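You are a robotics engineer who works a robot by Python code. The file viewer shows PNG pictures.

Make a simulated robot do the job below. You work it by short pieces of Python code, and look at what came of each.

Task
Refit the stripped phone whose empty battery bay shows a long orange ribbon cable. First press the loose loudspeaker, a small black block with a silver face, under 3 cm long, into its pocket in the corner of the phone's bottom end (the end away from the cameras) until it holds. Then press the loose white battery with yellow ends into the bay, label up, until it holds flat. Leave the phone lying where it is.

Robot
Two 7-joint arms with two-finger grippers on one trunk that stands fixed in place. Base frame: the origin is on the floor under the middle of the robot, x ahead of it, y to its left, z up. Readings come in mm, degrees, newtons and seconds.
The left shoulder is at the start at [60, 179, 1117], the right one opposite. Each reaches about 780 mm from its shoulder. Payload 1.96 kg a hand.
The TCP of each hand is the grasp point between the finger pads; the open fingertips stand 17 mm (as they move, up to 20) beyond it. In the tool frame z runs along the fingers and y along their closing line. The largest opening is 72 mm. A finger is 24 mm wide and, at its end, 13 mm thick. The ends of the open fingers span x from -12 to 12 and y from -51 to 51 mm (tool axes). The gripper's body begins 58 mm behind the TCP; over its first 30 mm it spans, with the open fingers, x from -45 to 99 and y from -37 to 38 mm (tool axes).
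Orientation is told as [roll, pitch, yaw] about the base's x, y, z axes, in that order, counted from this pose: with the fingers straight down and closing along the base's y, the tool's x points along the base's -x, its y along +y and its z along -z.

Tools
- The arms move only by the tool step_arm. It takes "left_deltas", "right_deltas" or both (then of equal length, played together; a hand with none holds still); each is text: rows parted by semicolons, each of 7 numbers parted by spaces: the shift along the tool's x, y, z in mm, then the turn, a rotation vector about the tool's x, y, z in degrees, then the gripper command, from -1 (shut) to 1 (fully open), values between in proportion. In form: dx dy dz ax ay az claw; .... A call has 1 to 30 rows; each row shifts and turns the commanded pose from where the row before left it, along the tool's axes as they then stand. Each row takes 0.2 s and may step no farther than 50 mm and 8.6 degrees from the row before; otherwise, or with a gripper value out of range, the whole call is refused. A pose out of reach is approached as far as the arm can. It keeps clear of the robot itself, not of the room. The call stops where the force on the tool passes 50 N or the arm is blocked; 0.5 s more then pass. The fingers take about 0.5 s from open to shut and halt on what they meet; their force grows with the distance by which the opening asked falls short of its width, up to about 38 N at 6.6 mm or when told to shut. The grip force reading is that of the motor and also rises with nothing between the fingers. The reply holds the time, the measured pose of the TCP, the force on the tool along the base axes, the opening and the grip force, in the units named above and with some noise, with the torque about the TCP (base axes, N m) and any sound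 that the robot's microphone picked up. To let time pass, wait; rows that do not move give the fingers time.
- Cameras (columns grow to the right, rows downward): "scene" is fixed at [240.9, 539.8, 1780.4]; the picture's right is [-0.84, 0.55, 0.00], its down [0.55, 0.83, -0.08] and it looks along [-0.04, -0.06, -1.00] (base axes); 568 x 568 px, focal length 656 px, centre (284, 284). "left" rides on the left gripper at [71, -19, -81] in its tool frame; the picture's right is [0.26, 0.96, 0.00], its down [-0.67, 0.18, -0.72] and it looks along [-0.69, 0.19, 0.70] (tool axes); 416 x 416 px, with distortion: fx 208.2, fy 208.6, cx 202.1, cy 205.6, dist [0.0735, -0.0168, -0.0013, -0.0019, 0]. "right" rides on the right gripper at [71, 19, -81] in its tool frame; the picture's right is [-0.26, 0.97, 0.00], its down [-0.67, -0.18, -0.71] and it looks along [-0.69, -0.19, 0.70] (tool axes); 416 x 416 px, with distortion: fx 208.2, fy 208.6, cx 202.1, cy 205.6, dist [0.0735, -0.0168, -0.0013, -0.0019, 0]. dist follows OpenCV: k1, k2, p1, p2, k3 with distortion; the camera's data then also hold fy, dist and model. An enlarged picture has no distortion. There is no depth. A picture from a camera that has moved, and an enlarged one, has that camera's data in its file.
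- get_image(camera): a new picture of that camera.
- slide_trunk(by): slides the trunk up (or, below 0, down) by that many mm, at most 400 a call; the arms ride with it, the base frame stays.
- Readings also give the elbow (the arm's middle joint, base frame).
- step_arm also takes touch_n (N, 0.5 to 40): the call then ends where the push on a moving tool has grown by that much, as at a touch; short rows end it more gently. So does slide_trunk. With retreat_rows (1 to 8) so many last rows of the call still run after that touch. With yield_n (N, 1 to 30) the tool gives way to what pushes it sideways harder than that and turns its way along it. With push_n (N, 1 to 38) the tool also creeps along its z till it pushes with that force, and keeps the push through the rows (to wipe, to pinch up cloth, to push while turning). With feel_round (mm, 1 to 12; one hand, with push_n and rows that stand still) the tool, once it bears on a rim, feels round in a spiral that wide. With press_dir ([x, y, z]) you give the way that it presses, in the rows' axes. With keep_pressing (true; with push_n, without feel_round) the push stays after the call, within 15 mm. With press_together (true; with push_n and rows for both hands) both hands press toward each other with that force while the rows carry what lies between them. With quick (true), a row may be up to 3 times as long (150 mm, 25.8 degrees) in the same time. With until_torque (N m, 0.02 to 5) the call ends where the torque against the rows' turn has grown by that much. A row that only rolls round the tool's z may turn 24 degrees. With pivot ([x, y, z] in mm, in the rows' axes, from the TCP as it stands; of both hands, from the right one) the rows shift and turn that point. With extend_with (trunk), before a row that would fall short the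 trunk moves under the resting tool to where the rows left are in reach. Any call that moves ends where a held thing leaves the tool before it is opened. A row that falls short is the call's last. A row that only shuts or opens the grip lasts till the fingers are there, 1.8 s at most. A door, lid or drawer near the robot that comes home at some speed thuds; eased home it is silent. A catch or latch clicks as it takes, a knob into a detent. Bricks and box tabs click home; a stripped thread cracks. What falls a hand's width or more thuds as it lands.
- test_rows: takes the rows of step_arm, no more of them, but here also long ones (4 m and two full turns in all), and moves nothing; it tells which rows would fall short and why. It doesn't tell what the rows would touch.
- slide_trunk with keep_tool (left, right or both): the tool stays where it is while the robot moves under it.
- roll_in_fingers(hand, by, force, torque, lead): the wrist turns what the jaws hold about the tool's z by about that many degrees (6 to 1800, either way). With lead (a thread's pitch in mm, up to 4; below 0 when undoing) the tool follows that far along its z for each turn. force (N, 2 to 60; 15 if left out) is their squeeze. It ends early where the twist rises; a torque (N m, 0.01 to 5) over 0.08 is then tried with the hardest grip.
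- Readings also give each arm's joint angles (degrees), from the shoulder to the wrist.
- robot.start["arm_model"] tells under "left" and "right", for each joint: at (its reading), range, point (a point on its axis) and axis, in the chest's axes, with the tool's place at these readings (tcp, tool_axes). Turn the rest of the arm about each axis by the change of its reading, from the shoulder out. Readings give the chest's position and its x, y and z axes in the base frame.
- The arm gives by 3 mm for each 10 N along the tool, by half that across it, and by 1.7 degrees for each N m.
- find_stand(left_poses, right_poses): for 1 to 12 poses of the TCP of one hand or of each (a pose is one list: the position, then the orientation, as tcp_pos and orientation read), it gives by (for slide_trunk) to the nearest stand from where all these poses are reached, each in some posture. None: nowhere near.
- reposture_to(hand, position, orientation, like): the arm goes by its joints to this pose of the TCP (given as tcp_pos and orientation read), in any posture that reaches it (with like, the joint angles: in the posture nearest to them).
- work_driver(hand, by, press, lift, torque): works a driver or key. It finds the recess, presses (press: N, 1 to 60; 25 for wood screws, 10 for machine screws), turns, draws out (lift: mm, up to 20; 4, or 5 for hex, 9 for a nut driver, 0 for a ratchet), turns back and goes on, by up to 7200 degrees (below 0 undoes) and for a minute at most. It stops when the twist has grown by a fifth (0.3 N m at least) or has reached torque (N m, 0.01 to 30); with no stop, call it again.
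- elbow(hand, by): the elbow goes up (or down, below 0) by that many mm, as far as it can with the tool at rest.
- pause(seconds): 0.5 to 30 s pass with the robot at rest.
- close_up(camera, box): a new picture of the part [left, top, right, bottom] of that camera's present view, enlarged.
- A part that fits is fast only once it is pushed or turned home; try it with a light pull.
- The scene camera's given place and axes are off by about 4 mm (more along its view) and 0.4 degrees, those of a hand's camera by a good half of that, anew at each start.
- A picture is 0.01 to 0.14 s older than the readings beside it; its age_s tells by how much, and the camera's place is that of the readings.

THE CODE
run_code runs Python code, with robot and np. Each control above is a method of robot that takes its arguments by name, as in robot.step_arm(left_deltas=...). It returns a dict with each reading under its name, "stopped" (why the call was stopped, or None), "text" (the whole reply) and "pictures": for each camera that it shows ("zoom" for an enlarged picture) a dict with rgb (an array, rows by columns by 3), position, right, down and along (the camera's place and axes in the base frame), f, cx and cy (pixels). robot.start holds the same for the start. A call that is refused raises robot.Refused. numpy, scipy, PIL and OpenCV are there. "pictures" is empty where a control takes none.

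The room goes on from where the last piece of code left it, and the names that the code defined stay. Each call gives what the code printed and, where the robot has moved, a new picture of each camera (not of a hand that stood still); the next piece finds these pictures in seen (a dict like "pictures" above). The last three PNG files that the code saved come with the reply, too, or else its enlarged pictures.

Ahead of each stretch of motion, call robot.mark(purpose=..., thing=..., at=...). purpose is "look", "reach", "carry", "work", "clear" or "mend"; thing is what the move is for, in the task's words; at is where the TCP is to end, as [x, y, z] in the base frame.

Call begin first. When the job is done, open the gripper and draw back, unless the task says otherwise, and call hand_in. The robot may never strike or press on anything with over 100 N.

Request:
begin()

```text
The code runs in /workdir/runs/start0.
t: 0.0
left_tcp_pos: [170.7, 509.7, 923.7]
left_orientation: [-0.1, 0.0, 0.0]
left_force: [-0.7, -0.1, -0.1]
left_moment: [0.01, 0.04, 0.01]
left_width: 71.9
left_grip_force: 0.1
left_joint angles: [60.7, 24.3, -11.9, 121.6, 8.5, 34.8, -78.5]
left_elbow: [120.4, 307.2, 1349.7]
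right_tcp_pos: [398.7, 58.9, 962.1]
right_orientation: [-0.2, 0.0, 0.0]
right_force: [-1.6, -0.4, 0.8]
right_moment: [0.0, 0.0, -0.01]
right_width: 71.6
right_grip_force: 0.1
right_joint angles: [-28.6, 28.3, 7.4, 104.7, -4.8, 47.2, 38.3]
right_elbow: [195.6, -99.6, 1336.5]
trunk travel left (down, up): [-662.0, 328.0]
chest position: [0.5, 0.8, 1117.1]
chest axes: [[1.0, 0.0004, -0.001], [-0.0004, 1.0, -0.0016], [0.001, 0.0016, 1.0]]
at 0 s; pictures: scene, right, left
```

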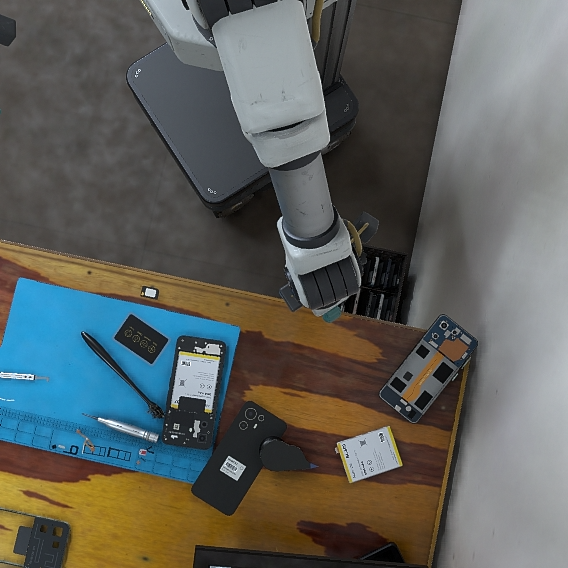

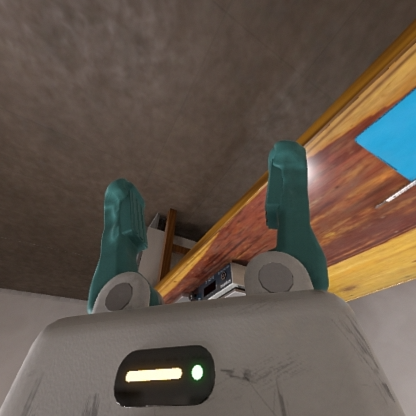

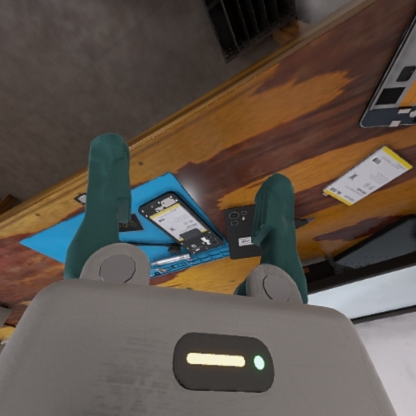

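```python
from PIL import Image
import cv2
print(robot.start.keys())
for k,v in robot.start['pictures'].items():
    print(k,{a:b for a,b in v.items() if a!='rgb'})
def zoom(cam,box,name=None):
    r=robot.close_up(camera=cam,box=box)
    p=r['pictures']['zoom']
    if name: Image.fromarray(p['rgb']).save(name)
    return p
zp=zoom('scene',[370,305,490,425],'a.png')
zb=zoom('scene',[320,405,420,505],'b.png')
zs=zoom('scene',[105,250,195,340],'c.png')
print({a:b for a,b in zp.items() if a!='rgb'},zp['rgb'].shape)
print(robot.start['arm_model'])
```

```text
dict_keys(['stopped', 'text', 't', 'left_tcp_pos', 'left_orientation', 'left_force', 'left_moment', 'left_width', 'left_grip_force', 'left_joint angles', 'left_elbow', 'right_tcp_pos', 'right_orientation', 'right_force', 'right_moment', 'right_width', 'right_grip_force', 'right_joint angles', 'right_elbow', 'trunk travel left (down, up)', 'chest position', 'chest axes', 'pictures', 'arm_model'])
scene {'position': array([ 240.9,  539.8, 1780.4]), 'right': array([-0.8363,  0.5483,  0.    ]), 'down': array([ 0.5467,  0.8338, -0.0772]), 'along': array([-0.0423, -0.0645, -0.997 ]), 'f': 655.8, 'cx': 284.0, 'cy': 284.0, 'age_s': 0.101}
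right {'position': array([ 325.7,   76.9, 1043.9]), 'right': array([ 2.617e-01,  9.652e-01, -9.000e-04]), 'down': array([ 0.6739, -0.182 ,  0.716 ]), 'along': array([ 0.6909, -0.188 , -0.6981]), 'f': 208.2, 'cx': 202.1, 'cy': 205.6, 'fy': 208.6, 'dist': array([ 0.0735, -0.0168, -0.0013, -0.0019,  0.    ]), 'model': 'radial', 'age_s': 0.103}
left {'position': array([  98.5,  490.6, 1002.6]), 'right': array([-0.2616,  0.9651, -0.0017]), 'down': array([0.6759, 0.1844, 0.7136]), 'along': array([ 0.6891,  0.1854, -0.7005]), 'f': 208.2, 'cx': 202.1, 'cy': 205.6, 'fy': 208.6, 'dist': array([ 0.0735, -0.0168, -0.0013, -0.0019,  0.    ]), 'model': 'radial', 'age_s': 0.108}
{'position': array([ 240.9,  539.8, 1780.4]), 'right': array([-0.8363,  0.5483,  0.    ]), 'down': array([ 0.5467,  0.8338, -0.0772]), 'along': array([-0.0423, -0.0645, -0.997 ]), 'f': 3104.1, 'cx': -407.1, 'cy': -99.4, 'age_s': 0.101} (568, 568, 3)
{'left': {'at': [60.66, 24.32, -11.87, 121.59, 8.52, 34.8, -78.51], 'range': [[-129.0, 129.0], [-18.0, 155.0], [-147.0, 147.0], [2.0, 147.0], [-164.0, 164.0], [-115.0, 55.0], [-172.0, 172.0]], 'point': [[59.0, 176.9, -99.3], [58.9, 176.8, 0.7], [75.1, 205.7, 74.6], [122.0, 303.7, 233.1], [144.1, 386.3, 170.5], [168.4, 505.8, -4.0], [168.5, 506.0, -74.0]], 'axis': [[-0.001, -0.0016, 1.0], [-0.8718, 0.4899, -0.0001], [-0.2008, -0.3575, -0.912], [-0.9451, 0.3159, 0.0843], [-0.1145, -0.5614, 0.8196], [-0.98, 0.1991, -0.0006], [-0.0011, -0.0026, 1.0]], 'slides': [False, False, False, False, False, False, False], 'tcp': [168.7, 506.3, -192.0], 'tool_axes': [[-1.0, -0.0001, -0.0011], [-0.0001, 1.0, 0.0026], [0.0011, 0.0026, -1.0]]}, 'right': {'at': [-28.58, 28.34, 7.36, 104.75, -4.76, 47.19, 38.29], 'range': [[-129.0, 129.0], [-18.0, 155.0], [-147.0, 147.0], [2.0, 147.0],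 [-164.0, 164.0], [-115.0, 55.0], [-172.0, 172.0]], 'point': [[59.0, -180.2, -99.8], [58.9, -180.3, 0.2], [92.6, -162.1, 71.5], [195.5, -101.1, 221.7], [273.4, -43.2, 179.1], [396.2, 53.9, 34.8], [396.3, 54.0, -35.2]], 'axis': [[0.001, 0.0016, -1.0], [-0.4783, 0.8782, 0.0009], [0.416, 0.2257, 0.8809], [-0.5735, 0.8169, 0.0616], [0.5766, 0.4559, -0.678], [-0.6198, 0.7847, 0.0006], [0.0013, 0.0018, -1.0]], 'slides': [False, False, False, False, False, False, False], 'tcp': [396.4, 54.2, -153.2], 'tool_axes': [[-1.0, -0.0003, -0.0013], [-0.0003, 1.0, 0.0018], [0.0013, 0.0018, -1.0]]}}
at 0 s; pictures: a.png, b.png, c.png
```

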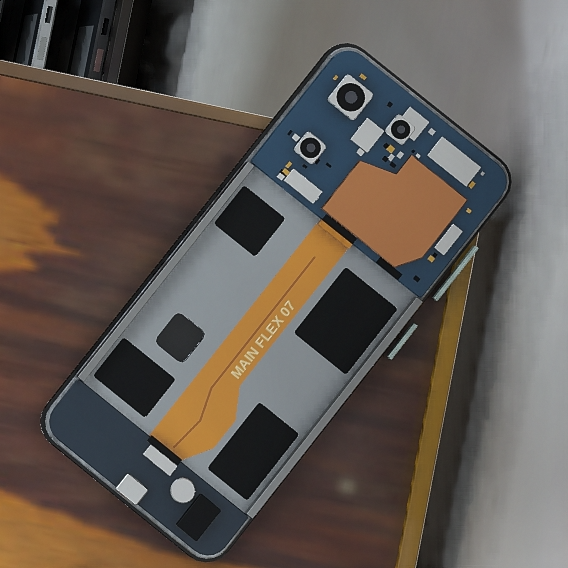

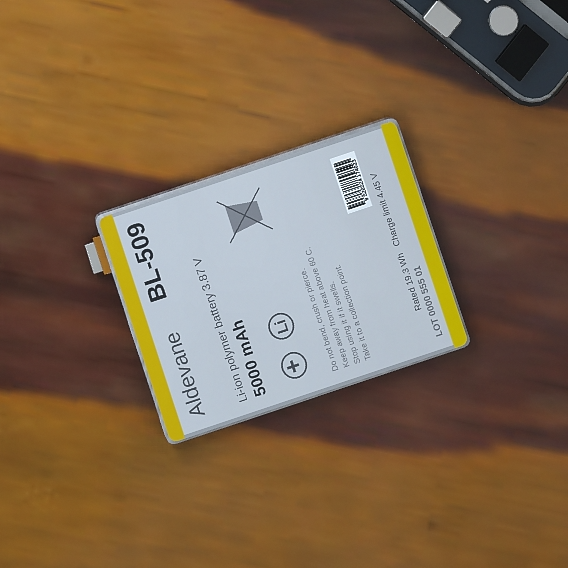

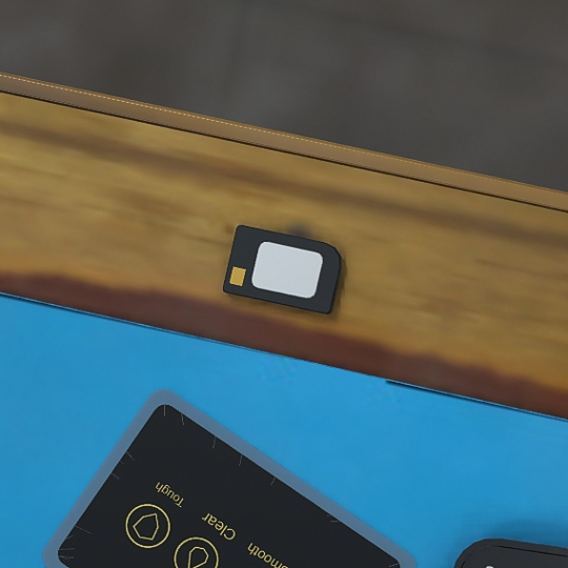

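```python
zp2=zoom('scene',[375,378,425,428],'a.png')
zl1=zoom('left',[316,125,416,225],'b.png')
zl2=zoom('left',[316,35,416,135],'c.png')
```

```text
at 0 s; pictures: a.png, b.png, c.png
```

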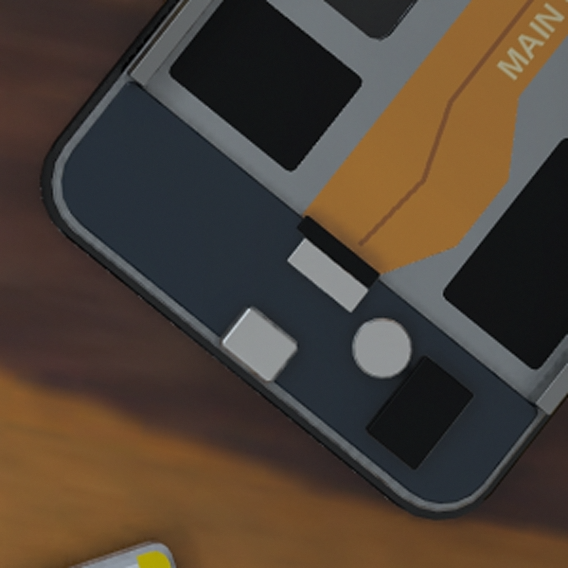

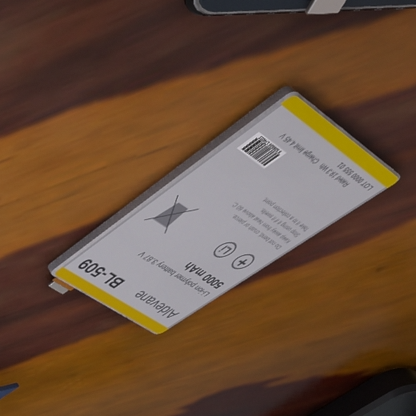

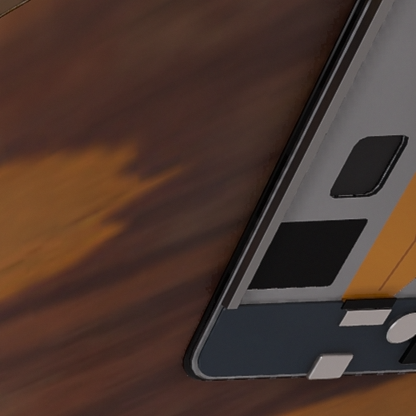

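```python
def ray(p,u,v):
    if 'dist' in p and p.get('dist') is not None:
        K=np.array([[p['f'],0,p['cx']],[0,p.get('fy',p['f']),p['cy']],[0,0,1]])
        x,y=cv2.undistortPoints(np.array([[[u,v]]],float),K,np.array(p['dist'],float))[0,0]
    else:
        x=(u-p['cx'])/p['f'];y=(v-p['cy'])/p.get('fy',p['f'])
    d=np.array(p['along'])+x*np.array(p['right'])+y*np.array(p['down'])
    return np.array(p['position'],float),d/np.linalg.norm(d)
def onz(p,u,v,z):
    o,d=ray(p,u,v);return o+d*(z-o[2])/d[2]
def tri(*obs):
    A=np.zeros((3,3));b=np.zeros(3);R=[]
    for p,u,v in obs:
        o,d=ray(p,u,v);M=np.eye(3)-np.outer(d,d);A+=M;b+=M@o;R.append((o,M))
    X=np.linalg.solve(A,b)
    return X,[np.linalg.norm(M@(X-o)) for o,M in R]
np.set_printoptions(precision=2,suppress=True)
print({a:b for a,b in zl1.items() if a!='rgb'})
for a,b in [((101,219),(55,274)),((171,441),(158,333)),((467,342),(399,177)),((392,122),(294,94)),((349,182),(261,150)),((244,215),(170,212))]:
    print(tri((zb,*a),(zl1,*b)))
for a,b in [((259,344),(331,365)),((381,347),(403,327)),((170,72),(254,289)),((294,171),(336,286)),((362,80),(368,219))]:
    print(tri((zp2,*a),(zl2,*b)))
zl3=zoom('left',[55,170,115,230],'a.png')
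zr=zoom('right',[316,60,416,160],'b.png')
```

```text
{'position': array([  98.5,  490.6, 1002.6]), 'right': array([-0.26,  0.97, -0.  ]), 'down': array([0.68, 0.18, 0.71]), 'along': array([ 0.69,  0.19, -0.7 ]), 'f': 890.0, 'cx': -457.1, 'cy': 334.3, 'age_s': 0.108}
(array([261.07, 726.04, 758.17]), [np.float64(2.7113106242083376), np.float64(2.711310624208334)])
(array([277.54, 785.49, 757.68]), [np.float64(3.014185183449736), np.float64(3.014185183449572)])
(array([195.35, 806.93, 758.7 ]), [np.float64(3.701903960459167), np.float64(3.701903960459066)])
(array([179.6 , 747.4 , 758.91]), [np.float64(3.735760452248891), np.float64(3.735760452248748)])
(array([198.51, 754.41, 758.66]), [np.float64(3.518834182765727), np.float64(3.5188341827656275)])
(array([227.54, 746.6 , 756.94]), [np.float64(3.2025484292933974), np.float64(3.2025484292933064)])
(array([152.92, 731.44, 759.85]), [np.float64(3.6241155654958512), np.float64(3.624115565495903)])
(array([139.41, 740.51, 760.36]), [np.float64(3.523338802047587), np.float64(3.5233388020475807)])
(array([142.25, 694.74, 759.44]), [np.float64(3.961064527568207), np.float64(3.9610645275681815)])
(array([135.85, 714.73, 759.58]), [np.float64(3.668715539717265), np.float64(3.6687155397172857)])
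(array([121.11, 709.67, 758.31]), [np.float64(3.6267632975712574), np.float64(3.6267632975713338)])
at 0 s; pictures: a.png, b.png
```

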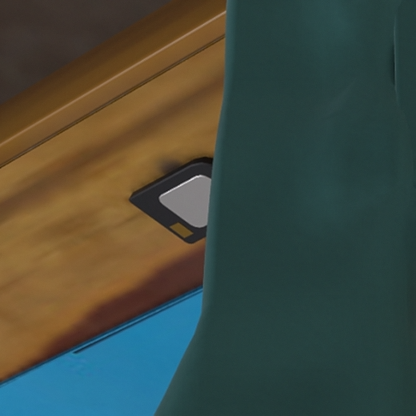

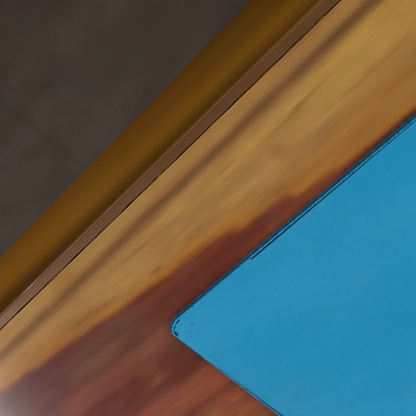

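```python
print(tri((zs,238,276),(zl3,181,231)))
print(tri((zs,239,225),(zl3,131,199)))
print(tri((zs,223,291),(zl3,189,243)))
zs2=zoom('scene',[135,278,165,308],'a.png')
for n,pts,p,z in [('spk',[(239,225),(223,291),(330,313),(345,247)],zs,757),
  ('bat',[(97,214),(169,446),(471,345),(396,117),(96,256)],zb,758),
  ('bay',[(78,377),(247,516),(421,299),(252,163)],zp,760),
  ('pocket',[(134,82),(300,214),(222,341),(50,200),(537,406)],zp2,760)]:
    P=np.array([onz(p,*q,z) for q in pts]);print(n);print(P)
    D=np.roll(P[:4],-1,0)-P[:4];print(np.linalg.norm(D,axis=1),np.degrees(np.arctan2(D[:,1],D[:,0])),P[:4].mean(0))
zp3=zoom('scene',[415,310,480,375],'b.png')
zo=zoom('scene',[140,330,260,450],'c.png')
```

```text
(array([390.83, 363.88, 753.69]), [np.float64(0.8130838124858039), np.float64(0.8130838124857211)])
(array([384.  , 353.13, 752.43]), [np.float64(0.7320856685152528), np.float64(0.7320856685152521)])
(array([396.1 , 364.72, 752.53]), [np.float64(0.8943800080698808), np.float64(0.8943800080698193)])
spk
[[383.61 354.66 757.  ]
 [395.68 366.34 757.  ]
 [376.44 385.48 757.  ]
 [364.56 373.68 757.  ]]
[16.8  27.14 16.74 26.93] [  44.06  135.15 -135.23  -44.97] [380.07 370.04 757.  ]
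bat
[[263.34 722.63 758.  ]
 [281.15 784.42 758.  ]
 [198.28 806.85 758.  ]
 [181.32 745.49 758.  ]
 [269.75 731.78 758.  ]]
[64.3  85.85 63.67 85.15] [  73.92  164.85 -105.46  -15.57] [231.02 764.85 758.  ]
bay
[[150.79 690.66 760.  ]
 [129.88 757.87 760.  ]
 [ 43.05 731.12 760.  ]
 [ 64.32 664.26 760.  ]]
[70.39 90.86 70.16 90.41] [ 107.28 -162.88  -72.35   16.98] [ 97.01 710.98 760.  ]
pocket
[[150.87 691.65 760.  ]
 [141.95 718.7  760.  ]
 [160.32 727.02 760.  ]
 [169.25 698.56 760.  ]
 [129.53 757.6  760.  ]]
[28.49 20.16 29.83 19.64] [ 108.24   24.36  -72.57 -159.39] [155.6  708.98 760.  ]
at 0 s; pictures: a.png, b.png, c.png
```

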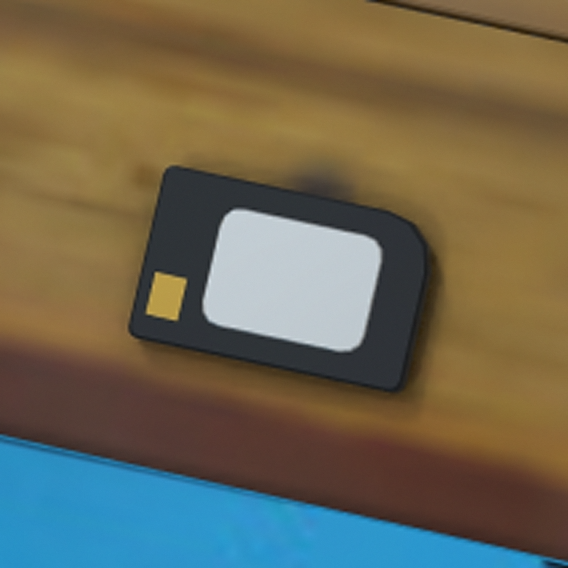

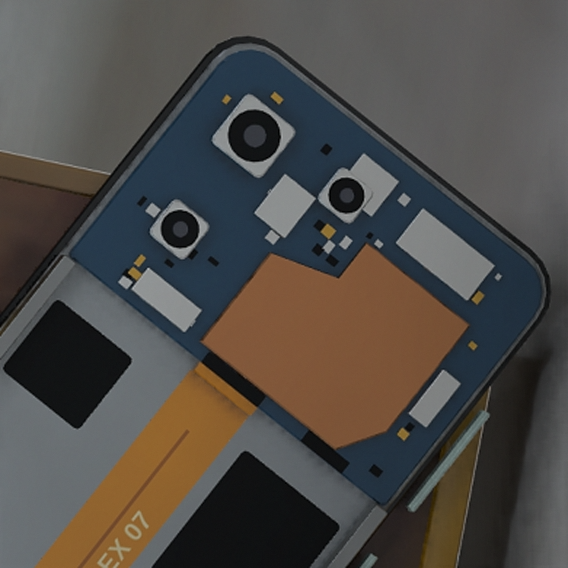

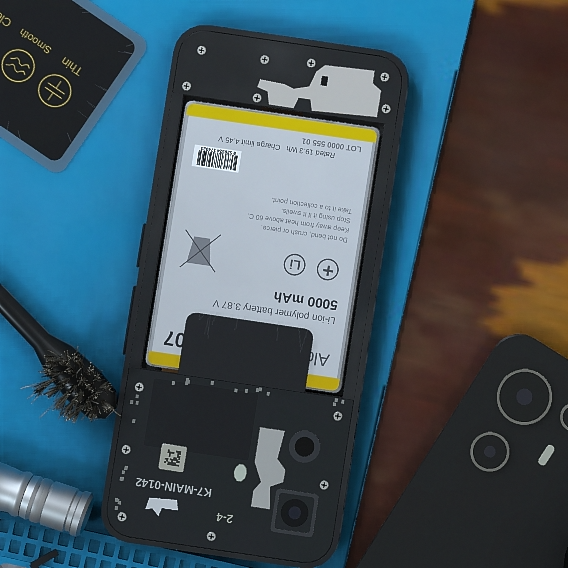

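```python
def save(p,name,s=2,gamma=1.0,crop=None):
    a=p['rgb'].astype(float)/255
    a=(a**gamma*255).clip(0,255).astype(np.uint8)
    im=Image.fromarray(a)
    if crop: im=im.crop(crop)
    im.resize((int(im.width*s),int(im.height*s)),Image.BICUBIC).save(name)
zl4=zoom('left',[356,85,406,135]);save(zl4,'a.png',2,0.6)
zl5=zoom('left',[68,186,96,214]);save(zl5,'b.png',2,0.6)
zl6=zoom('left',[320,172,360,212]);save(zl6,'c.png',2,0.6)
```

```text
at 0 s; pictures: a.png, b.png, c.png
```

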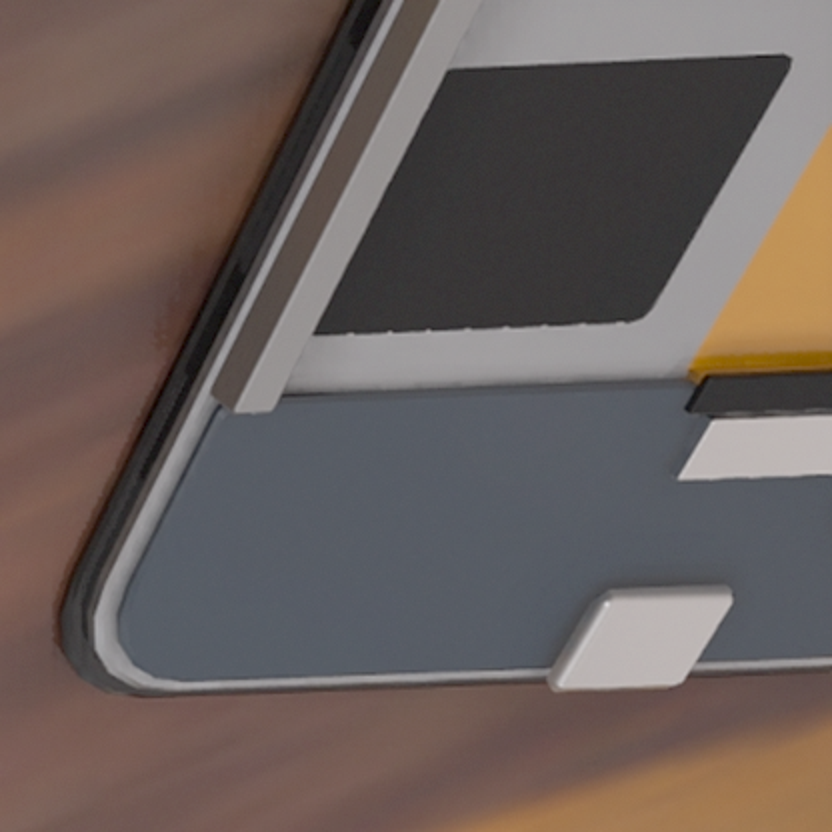

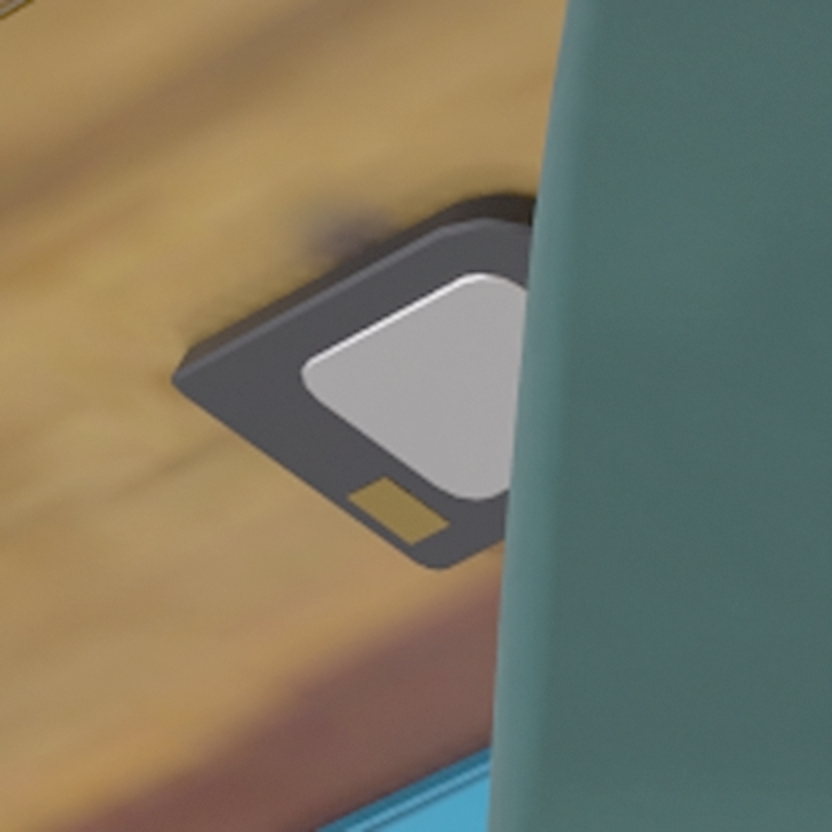

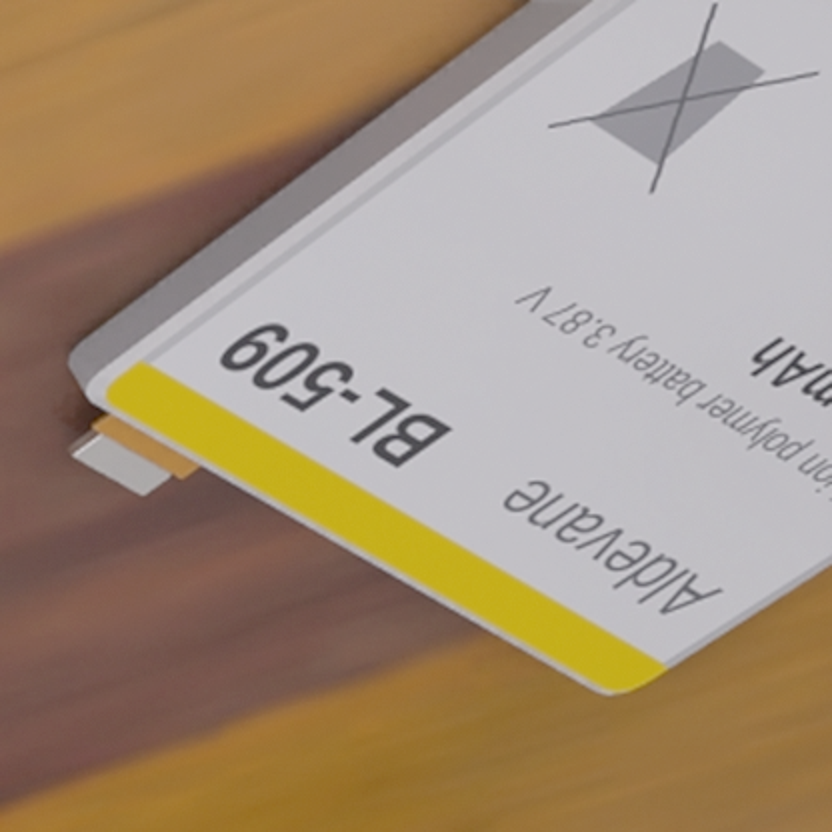

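```python
def proj(p,X):
    d=np.array(X,float)-p['position'];z=d@p['along']
    return np.stack([p['cx']+p['f']*(d@p['right'])/z,p['cy']+p.get('fy',p['f'])*(d@p['down'])/z],-1)
def height(p,top,bot,ztop):
    X=onz(p,*top,ztop);hs=np.arange(-12,12,.05)
    e=[np.linalg.norm(proj(p,X-[0,0,h])-bot) for h in hs];i=np.argmin(e);return hs[i],e[i]
h=lambda q:np.array(q)/2
print('spk',height(zl5,h((172,378)),h((188,348)),754))
print('bat',height(zl6,h((88,397)),h((68,360)),756))
print('rail',height(zl4,h((235,411)),h((213,394)),757))
sc=robot.start['pictures']['scene']
w1,w2=onz(sc,462,0,0),onz(sc,408,320,0);print('wall',w1,w2)
d=(w2-w1)/np.linalg.norm(w2-w1);nw=np.array([-d[1],d[0],0]);print(nw,np.degrees(np.arctan2(nw[1],nw[0])))
for q in [(97,711,0),(155,709,0),(231,765,0),(60,179,0)]: print(q,(w1-np.array(q))@nw)
print('table edge',onz(sc,470,360,751),onz(sc,432,566,751),onz(sc,0,240,751),onz(sc,420,330,751))
from scipy.spatial.transform import Rotation as Rot
R0=np.diag([-1.,1,-1])
def Rof(o): return Rot.from_euler('xyz',o,degrees=True).as_matrix()@R0
print(robot.find_stand(left_poses=[[382,368,770,0,0,-45],[157,712,776,0,0,107.5],[231,768,770,0,0,164],[97,714,776,0,0,17.3]]))
```

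```text
spk (np.float64(2.350000000000204), np.float64(1.0517815798620083))
bat (np.float64(4.050000000000228), np.float64(1.2051757537404884))
rail (np.float64(2.7500000000002096), np.float64(0.06042823601880349))
wall [-694.13   28.42    0.  ] [-62.14 690.85   0.  ]
[-0.72  0.69  0.  ] 136.3470148832462
(97, 711, 0) 101.23148202112665
(155, 709, 0) 144.57702122599537
(231, 765, 0) 160.90941075224234
(60, 179, 0) 441.694445506992
table edge [ 19.72 731.81 751.  ] [244.95 957.26 751.  ] [534.82 168.35 751.  ] [ 58.74 650.39 751.  ]
{'stopped': None, 'text': 'by: None', 'by': None, 'pictures': {}}
at 0 s; pictures: scene
```

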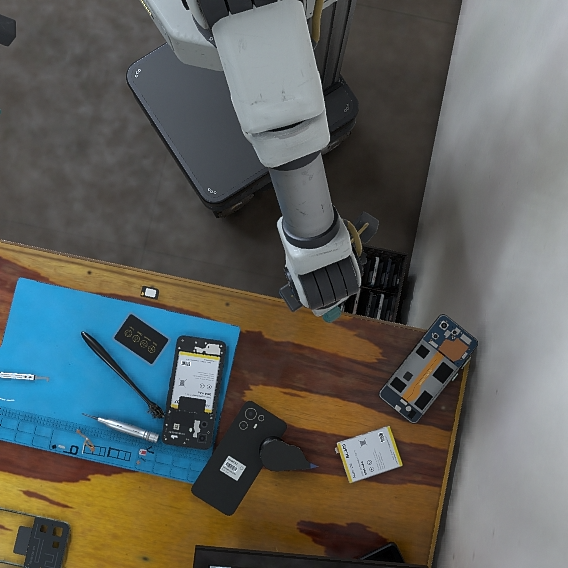

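```python
for P in [[382,368,770,0,0,-45],[157,712,776,0,0,107.5],[231,768,770,0,0,164],[231,768,770,0,0,-16],[97,714,776,0,0,17.3],[97,714,776,0,0,-162.7]]:
    print(P,robot.find_stand(left_poses=[P])['text'])
def delta(p0,Ra,p1,Rb):
    return np.r_[Ra.T@(np.array(p1,float)-p0),Rot.from_matrix(Ra.T@Rb).as_rotvec(degrees=True)]
def fmt(rows): return '; '.join(' '.join('%.3f'%x for x in r) for r in rows)
def testpath(poses,st):
    p=np.array(st['left_tcp_pos']);R=Rof(st['left_orientation']);rows=[]
    for P in poses:
        R1=Rof(P[3:]);rows.append(np.r_[delta(p,R,P[:3],R1),1]);p=np.array(P[:3],float);R=R1
    return robot.test_rows(left_deltas=fmt(rows))['text']
print(testpath([[382,368,820,0,0,-45],[382,368,770,0,0,-45],[382,368,820,0,0,-45],[157,712,820,0,0,107.5],[157,712,776,0,0,107.5],[231,768,820,0,0,164],[231,768,770,0,0,164],[231,768,820,0,0,164],[97,714,820,0,0,17.3],[97,714,776,0,0,17.3]],robot.start))
```

```text
[382, 368, 770, 0, 0, -45] by: 0.0
[157, 712, 776, 0, 0, 107.5] by: -100.0
[231, 768, 770, 0, 0, 164] by: None
[231, 768, 770, 0, 0, -16] by: None
[97, 714, 776, 0, 0, 17.3] by: -100.0
[97, 714, 776, 0, 0, -162.7] by: -100.0
left hand would fall short: row 6, 7, 8, 9 (row 6: joint 6 at its end (1 is at the shoulder); short by 86.0 mm and 47.0 degrees; another posture of the arm reaches the last pose; with extend_with the robot looks for a place from which the rows are in reach)
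at 0 s; pictures: scene
```

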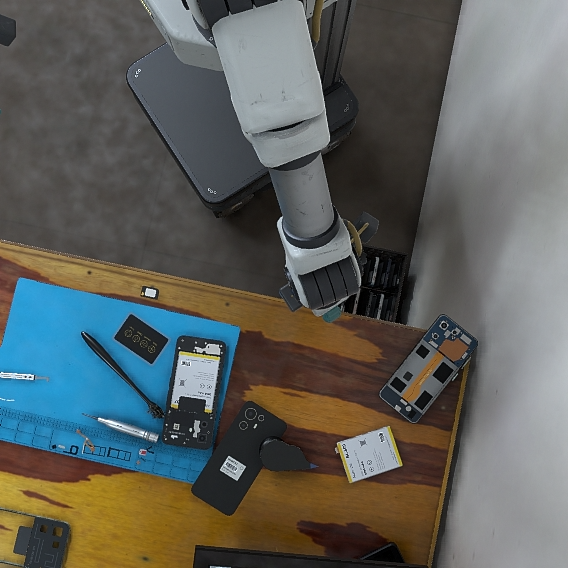

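```python
from scipy.optimize import least_squares, minimize
AM=robot.start['arm_model']['left'];rng_=np.array(AM['range'])
CA=np.array(robot.start['chest axes']).T;CP=np.array(robot.start['chest position'])
def fk(q,dz=0,full=False):
    R=np.eye(3);t=np.zeros(3);pts=[]
    for i in range(7):
        a=np.array(AM['axis'][i]);a=a/np.linalg.norm(a);c=np.array(AM['point'][i])
        pts.append(CA@(R@c+t)+CP+[0,0,dz])
        Ri=Rot.from_rotvec(a*np.radians(q[i]-AM['at'][i])).as_matrix()
        t=t+R@(c-Ri@c);R=R@Ri
    p=CA@(R@np.array(AM['tcp'])+t)+CP+[0,0,dz];Rt=CA@R@np.array(AM['tool_axes']).T
    return (p,Rt,np.array(pts)) if full else (p,Rt)
print(fk(AM['at']))
def ikmargin(P,dz,q0):
    Rt=Rof(P[3:])
    def eq(x):
        p,R=fk(x[:7],dz);return np.r_[(p-P[:3])/10,Rot.from_matrix(Rt.T@R).as_rotvec(degrees=True)]
    r=minimize(lambda x:-x[7]+1e-5*np.sum((x[:7]-q0)**2),np.r_[q0,0],constraints=[{'type':'eq','fun':eq},{'type':'ineq','fun':lambda x:np.r_[x[:7]-rng_[:,0]-x[7],rng_[:,1]-x[:7]-x[7]]}],method='SLSQP',options={'maxiter':200})
    return r.x,np.abs(eq(r.x)).max()
for dz in [0,-100,-200,-300,-400]:
    for P in [[157,712,776,0,0,107.5],[231,768,770,0,0,164]]:
        q0=np.array(AM['at']);q0[6]+=P[5]
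        x,e=ikmargin(np.array(P,float),dz,q0);print(dz,P,x.round(0),round(e,2))
```

```text
(array([168.81, 506.86, 924.12]), array([[-1., -0.,  0.],
       [-0.,  1.,  0.],
       [-0.,  0., -1.]]))
0 [157, 712, 776, 0, 0, 107.5] [80. 81. -0. 46.  0. 53. 28.  2.] 0.0
0 [231, 768, 770, 0, 0, 164] [ 6.60e+01  1.03e+02 -1.14e+02  1.40e+01  1.16e+02  7.60e+01  8.50e+01
 -2.47e+16] 5.96
-100 [157, 712, 776, 0, 0, 107.5] [80. 65. -0. 57.  0. 58. 28. -3.] 0.0
-100 [231, 768, 770, 0, 0, 164] [ 6.90e+01  8.80e+01 -6.60e+01  1.90e+01  7.90e+01  8.10e+01  9.60e+01
 -4.33e+16] 20.14
-200 [157, 712, 776, 0, 0, 107.5] [ 80.  54.  -0.  57.   0.  68.  28. -13.] 0.0
-200 [231, 768, 770, 0, 0, 164] [  68.   92. -136.   14.  136.   98.   85.  -43.] 2.96
-300 [157, 712, 776, 0, 0, 107.5] [ 80.  50.  -0.  47.   0.  83.  28. -28.] 0.0
-300 [231, 768, 770, 0, 0, 164] [ 6.80e+01  7.80e+01 -9.20e+01  1.40e+01  9.10e+01  1.02e+02  8.20e+01
 -6.64e+15] 3.4
-400 [157, 712, 776, 0, 0, 107.5] [ 7.10e+01  6.50e+01 -8.60e+01  1.40e+01  8.00e+01  1.13e+02  2.10e+01
 -1.16e+15] 0.85
-400 [231, 768, 770, 0, 0, 164] [ 7.50e+01  7.20e+01  1.06e+02  1.40e+01 -1.37e+02  1.09e+02  7.00e+01
 -1.89e+17] 34.55
at 0 s; pictures: none, as the robot has not moved
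```

```python
def ikplanar(r,z,lean=0,dz=0):
    def f(x):
        p,R=fk([80,x[0],0,x[1],0,x[2],0],dz)
        u=np.array([np.cos(np.radians(80)),np.sin(np.radians(80)),0])
        return [np.linalg.norm(p[:2]-[59.4,177.6])-r,p[2]-z,np.degrees(np.arcsin(R[:,2]@u))-lean]
    s=least_squares(f,[60,70,40]);return s.x,s.cost
for r in [500,520,530,537,543,548]:
    print(r,[ (z,round(ikplanar(r,z)[0][2],1)) for z in [740,760,776,800,820,850]])
for r in [615,650,665]:
    print(r,[ (l,ikplanar(r,772,l)[0][1:].round(0)) for l in [15,20,25,30,35,40]])
pre=[[382,368,820,0,0,-45],[382,368,770,0,0,-45],[382,368,820,0,0,-45]]
for y in [712,718,724,730,740]:
    print(y,testpath(pre+[[157,y,805,0,0,107.5],[157,y,776,0,0,107.5]],robot.start))
```

```text
500 [(740, np.float64(40.4)), (760, np.float64(41.0)), (776, np.float64(41.7)), (800, np.float64(43.0)), (820, np.float64(44.3)), (850, np.float64(46.6))]
520 [(740, np.float64(45.6)), (760, np.float64(45.9)), (776, np.float64(46.4)), (800, np.float64(47.4)), (820, np.float64(48.5)), (850, np.float64(50.6))]
530 [(740, np.float64(48.7)), (760, np.float64(48.7)), (776, np.float64(49.0)), (800, np.float64(49.9)), (820, np.float64(50.9)), (850, np.float64(52.9))]
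537 [(740, np.float64(51.1)), (760, np.float64(50.9)), (776, np.float64(51.1)), (800, np.float64(51.8)), (820, np.float64(52.7)), (850, np.float64(54.5))]
543 [(740, np.float64(53.6)), (760, np.float64(53.0)), (776, np.float64(53.0)), (800, np.float64(53.5)), (820, np.float64(54.3)), (850, np.float64(56.1))]
548 [(740, np.float64(56.2)), (760, np.float64(55.0)), (776, np.float64(54.8)), (800, np.float64(55.1)), (820, np.float64(55.8)), (850, np.float64(57.4))]
615 [(15, array([14., 52.])), (20, array([36., 36.])), (25, array([46., 25.])), (30, array([54., 16.])), (35, array([59.,  7.])), (40, array([63., -1.]))]
650 [(15, array([14., 39.])), (20, array([14., 38.])), (25, array([14., 37.])), (30, array([23., 31.])), (35, array([37., 18.])), (40, array([44.,  9.]))]
665 [(15, array([14., 34.])), (20, array([14., 32.])), (25, array([14., 31.])), (30, array([14., 30.])), (35, array([14., 29.])), (40, array([31., 15.]))]
712 every row is in reach
718 every row is in reach
724 left hand would fall short: row 4, 5 (row 4: joint 6 at its end (1 is at the shoulder); short by 6.0 mm and 2.0 degrees; another posture of the arm reaches the last pose; with extend_with the robot looks for a place from which the rows are in reach)
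730 left hand would fall short: row 4, 5 (row 4: joint 6 at its end (1 is at the shoulder); short by 14.0 mm and 5.0 degrees; another posture of the arm reaches the last pose; with extend_with the robot looks for a place from which the rows are in reach)
740 left hand would fall short: row 4, 5 (row 4: joint 6 at its end (1 is at the shoulder); short by 26.0 mm and 9.0 degrees; another posture of the arm reaches the last pose; with extend_with the robot looks for a place from which the rows are in reach)
at 0 s; pictures: scene
```

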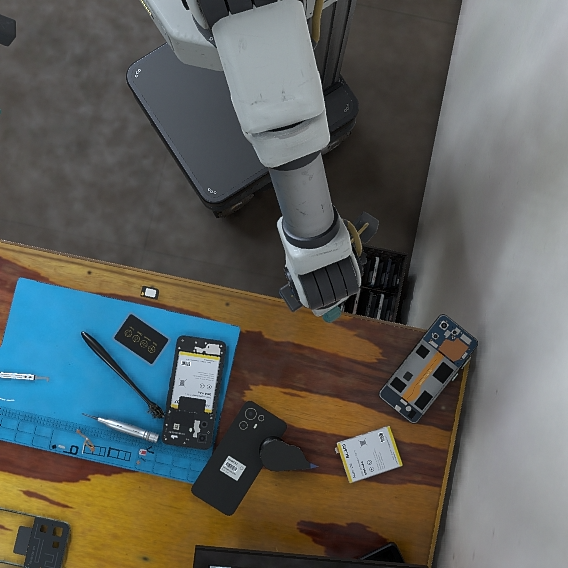

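```python
f1=zoom('left',[60,120,180,240]);save(f1,'a.png',2,0.6)
f2=zoom('left',[215,150,335,270]);save(f2,'b.png',2,0.6)
f3=zoom('scene',[265,200,395,330]);save(f3,'c.png',1.5,0.7)
for z in [752,755,758]:
    print(z,onz(zl4,110,202,z),onz(zl4,345,205,z),onz(zl4,275,340,z))
r=robot.get_image(camera='left');print(r['text'],r.keys())
```

```text
752 [145.92 698.8  752.  ] [137.81 730.18 752.  ] [155.87 737.36 752.  ]
755 [145.35 696.31 755.  ] [137.34 727.32 755.  ] [155.18 734.4  755.  ]
758 [144.79 693.82 758.  ] [136.87 724.45 758.  ] [154.5  731.45 758.  ]
taken dict_keys(['stopped', 'text', 'taken', 'pictures'])
at 0 s; pictures: a.png, b.png, c.png
```

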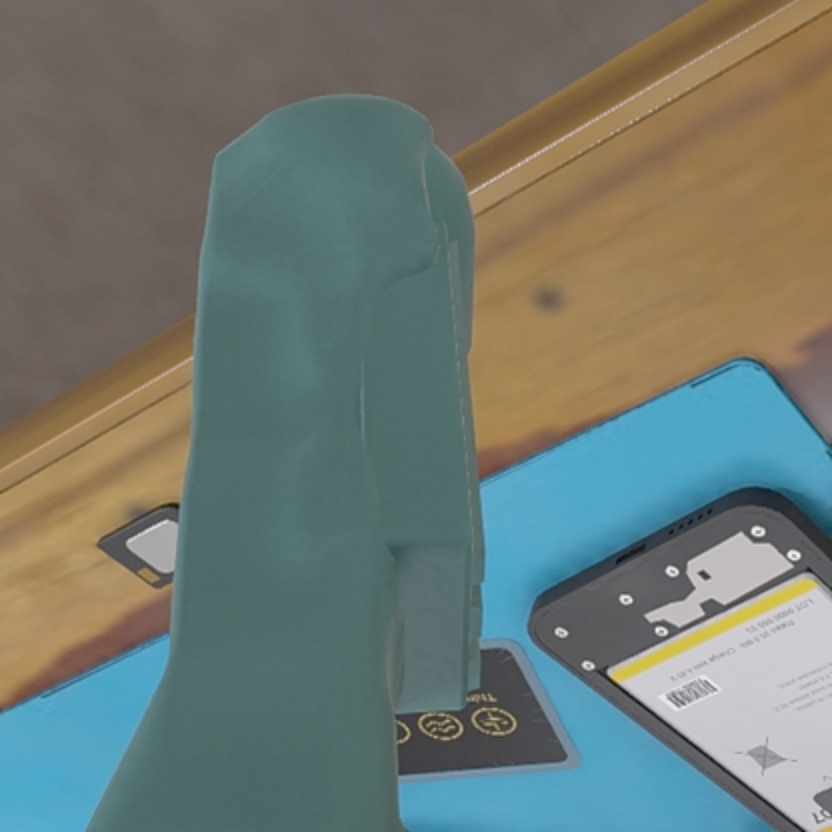

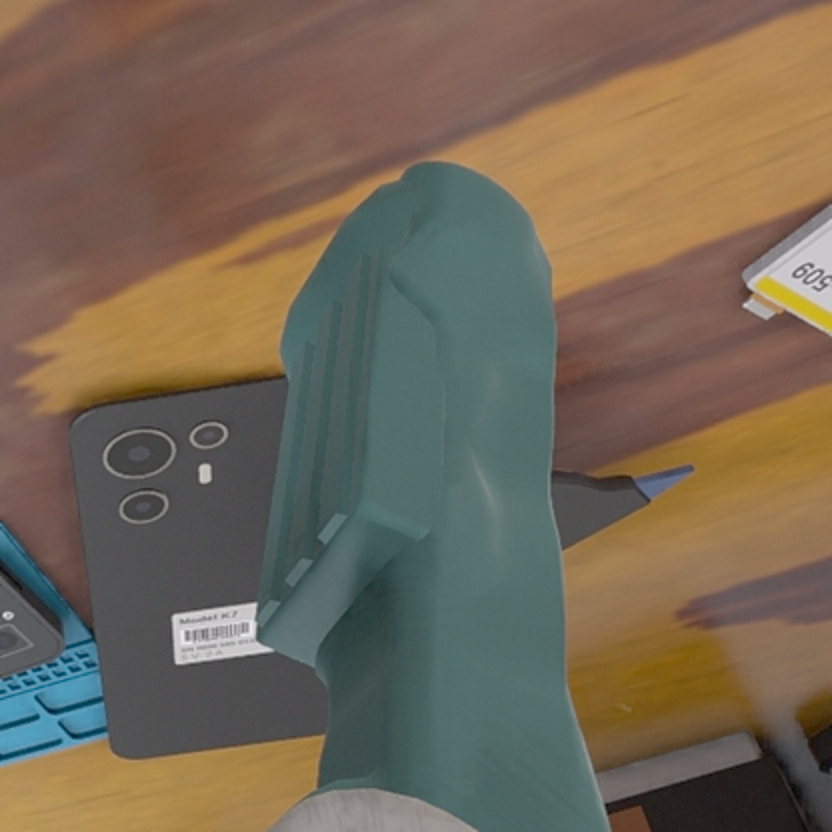

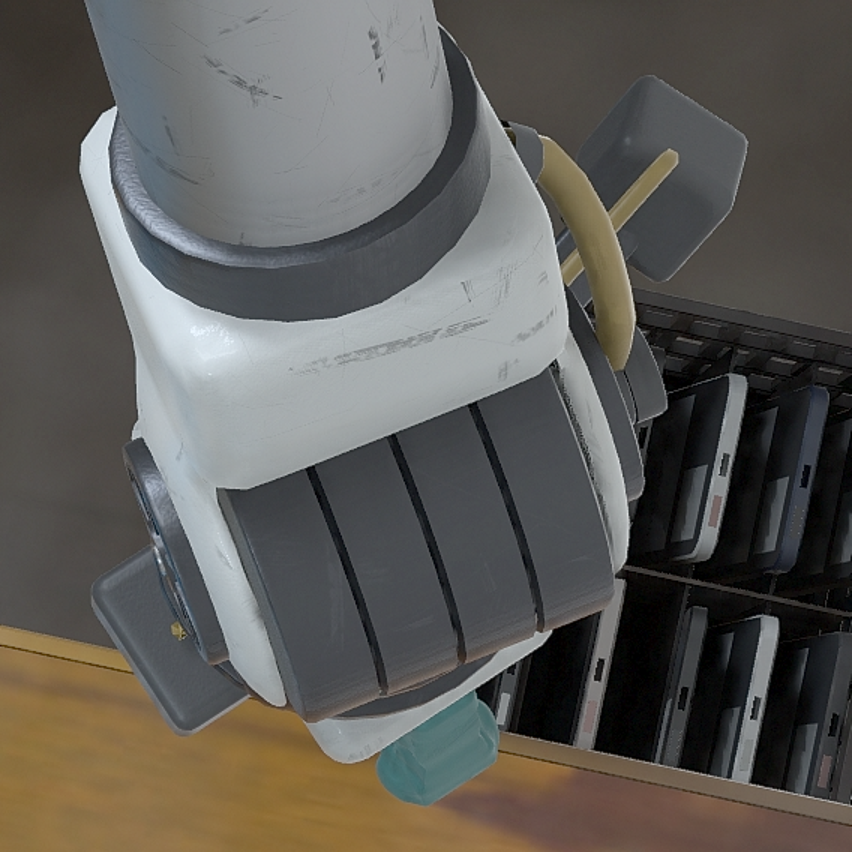

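```python
from scipy.interpolate import PchipInterpolator
S={'st':robot.start,'g':1.0}
LOG=[]
def gw(w): return float(np.clip(w/36-1,-1,1))
def cur():
    return np.array(S['st']['left_tcp_pos'],float),Rof(S['st']['left_orientation'])
def show(r):
    print('t',r['t'],'pos',r['left_tcp_pos'],'ori',r['left_orientation'],'F',r['left_force'],'M',r['left_moment'],'w',r['left_width'],'gf',r['left_grip_force'],'q',r['left_joint angles'],'stop',r['stopped'])
    ex={k:v for k,v in r.items() if not k.startswith(('left_','right_','chest','trunk')) and k not in('t','text','pictures','stopped')}
    if ex: print(ex)
def step(rows,**kw):
    r=robot.step_arm(left_deltas=fmt(rows),**kw);S['st']=r;S['g']=rows[-1][6];LOG.append(r);show(r);return r
def pathrows(way,g=None,n=None,vmax=40,wmax=8.0,gfrom=0.0,start=None):
    """way: list of [x,y,z,roll,pitch,yaw] (yaw unwrapped); smooth path from the present pose"""
    st=S['st'];P0=np.r_[st['left_tcp_pos'],st['left_orientation']] if start is None else np.array(start,float)
    W=np.array([P0]+[list(w) for w in way],float)
    W[0,5]+=360*np.round((W[1,5]-W[0,5])/360)
    seg=np.maximum(np.linalg.norm(np.diff(W[:,:3],axis=0),axis=1)/vmax,np.linalg.norm(np.diff(W[:,3:],axis=0),axis=1)/wmax)+1e-3
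    s=np.r_[0,np.cumsum(seg)];f=PchipInterpolator(s,W);g0=S['g'];g=g0 if g is None else g
    for N in range(n or 2,31):
        v=np.minimum(1,np.minimum(np.arange(N)+.7,np.arange(N)[::-1]+.5)/2.5);u=np.r_[0,np.cumsum(v)]/v.sum()
        Q=f(u*s[-1]);rows=[]
        for i in range(N):
            rows.append(np.r_[delta(Q[i,:3],Rof(Q[i,3:]),Q[i+1,:3],Rof(Q[i+1,3:])),g if u[i]>=gfrom else g0])
        A=np.array(rows)
        if np.linalg.norm(A[:,:3],axis=1).max()<=min(vmax*1.2,49) and np.linalg.norm(A[:,3:6],axis=1).max()<=8.5: return rows
    raise Exception('too long')
robot.mark(purpose='reach',thing='loudspeaker',at=[381,368,772])
r=step(pathrows([[360,382,830,0,0,-41],[381,368,800,0,0,-45]],g=gw(30)))
print(r['text'])
def around(X,half,cam='left'):
    p=robot.get_image(camera=cam)['pictures'][cam]
    d=np.array(X,float)-p['position'];c=np.array([d@p['right'],d@p['down'],d@p['along']])
    K=np.array([[p['f'],0,p['cx']],[0,p.get('fy',p['f']),p['cy']],[0,0,1]])
    u,v=cv2.projectPoints(c[None],np.zeros(3),np.zeros(3),K,np.array(p.get('dist',np.zeros(5)),float))[0][0,0]
    N=p['rgb'].shape[0];u=int(np.clip(u,half,N-half));v=int(np.clip(v,half,N-half))
    z=zoom(cam,[u-half,v-half,u+half,v+half]);z['tcp']=np.r_[S['st']['left_tcp_pos'],S['st']['left_orientation']];return z
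s1=around([381,368,753],35);save(s1,'a.png',2,0.6)
```

```text
t 3.0 pos [376.8, 367.0, 801.4] ori [0.2, 0.2, -45.0] F [0.4, 0.2, -0.4] M [-0.01, 0.0, 0.0] w 29.5 gf 0.2 q [31.2, 48.2, 0.7, 111.1, -2.2, 20.4, -73.6] stop None
{"left joints allow a turn about the tool's z of": [150.0, -300.0]}
t: 3.0
left_tcp_pos: [376.8, 367.0, 801.4]
left_orientation: [0.2, 0.2, -45.0]
left_force: [0.4, 0.2, -0.4]
left_moment: [-0.01, 0.0, 0.0]
left_width: 29.5
left_grip_force: 0.2
left_joint angles: [31.2, 48.2, 0.7, 111.1, -2.2, 20.4, -73.6]
left_elbow: [250.3, 294.8, 1270.8]
right_tcp_pos: [398.6, 58.8, 962.3]
right_orientation: [-0.2, 0.1, 0.0]
right_force: [0.0, 0.0, 0.5]
right_moment: [0.0, -0.02, 0.0]
right_width: 71.6
right_grip_force: 0.0
right_joint angles: [-28.7, 28.2, 7.4, 104.8, -4.8, 47.3, 38.4]
right_elbow: [195.7, -100.4, 1338.1]
left joints allow a turn about the tool's z of: [150.0, -300.0]
trunk travel left (down, up): [-662.0, 328.0]
chest position: [2.5, -0.1, 1116.6]
chest axes: [[1.0, 0.0, -0.0017], [0.0, 1.0, -0.0012], [0.0017, 0.0012, 1.0]]
at 3 s; pictures: scene, left, a.png
```

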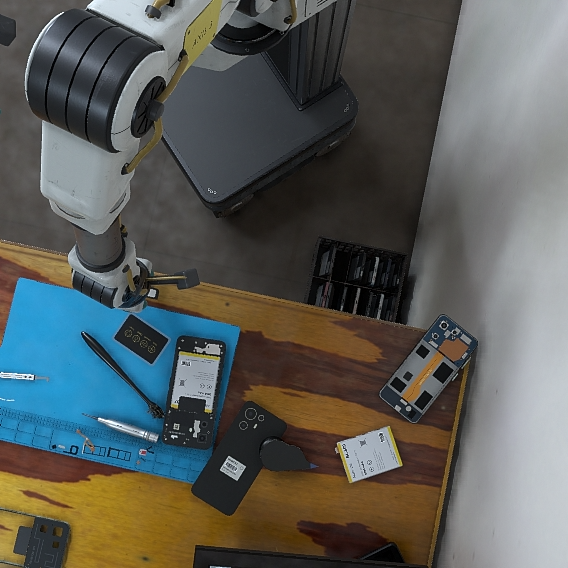

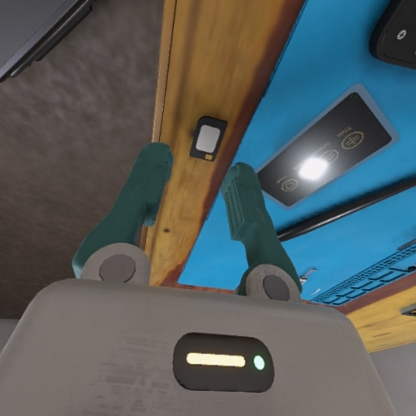

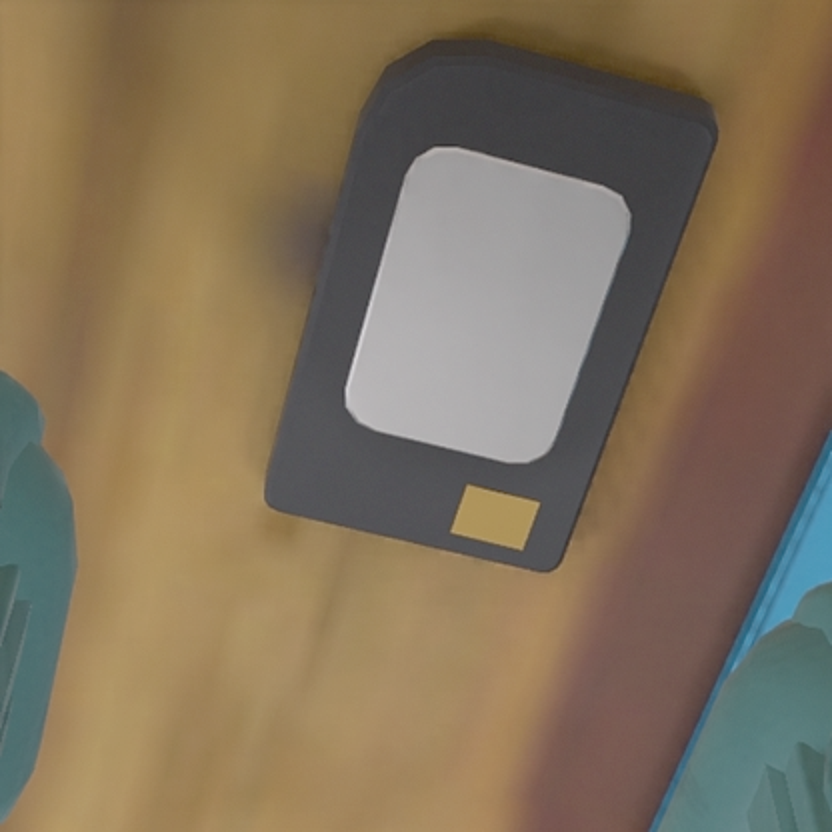

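```python
# gold pad corners in the two hand views
for a,b in [((467,485),(388,477)),((540,502),(449,523)),((523,550),(411,545)),((451,534),(347,497))]:
    print(tri((s1,*h(a)),(zl5,*h(b))))
for z in [750,752,754,756]:
    P=np.array([onz(s1,*h(q),z) for q in [(262,508),(558,576),(721,127),(376,43)]])
    D=np.roll(P,-1,0)-P;print(z,np.linalg.norm(D,axis=1),np.degrees(np.arctan2(D[:,1],D[:,0])),P.mean(0))
print(height(s1,h((712,125)),h((708,101)),753))
p,R=cur();print(R.T@(s1['position']-p),R.T@s1['right'],R.T@s1['down'],R.T@s1['along'])
print(fk(r['left_joint angles'])[0])
f4=zoom('left',[130,120,280,270]);save(f4,'a.png',2,0.6)
```

```text
(array([381.87, 367.91, 759.26]), [np.float64(2.101071706435305), np.float64(2.1010717064353517)])
(array([384.47, 370.97, 759.71]), [np.float64(2.255219995619368), np.float64(2.2552199956193806)])
(array([386.92, 368.65, 759.57]), [np.float64(2.1970737900018777), np.float64(2.197073790001878)])
(array([384.44, 365.43, 758.92]), [np.float64(2.1235123755331964), np.float64(2.123512375533162)])
750 [18.88 29.6  19.17 29.15] [  45.03  135.19 -133.61  -44.25] [378.99 372.69 750.  ]
752 [18.59 29.15 18.88 28.7 ] [  45.03  135.19 -133.61  -44.25] [378.02 373.17 752.  ]
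754 [18.31 28.7  18.59 28.26] [  45.03  135.19 -133.61  -44.25] [377.05 373.65 754.  ]
756 [18.02 28.25 18.3  27.82] [  45.03  135.19 -133.61  -44.25] [376.08 374.14 756.  ]
(np.float64(2.9000000000002117), np.float64(0.5638039205955183))
[ 70.35 -16.76 -79.81] [ 0.26  0.96 -0.  ] [-0.67  0.18 -0.72] [-0.69  0.19  0.7 ]
[376.04 365.65 803.02]
at 3 s; pictures: a.png
```

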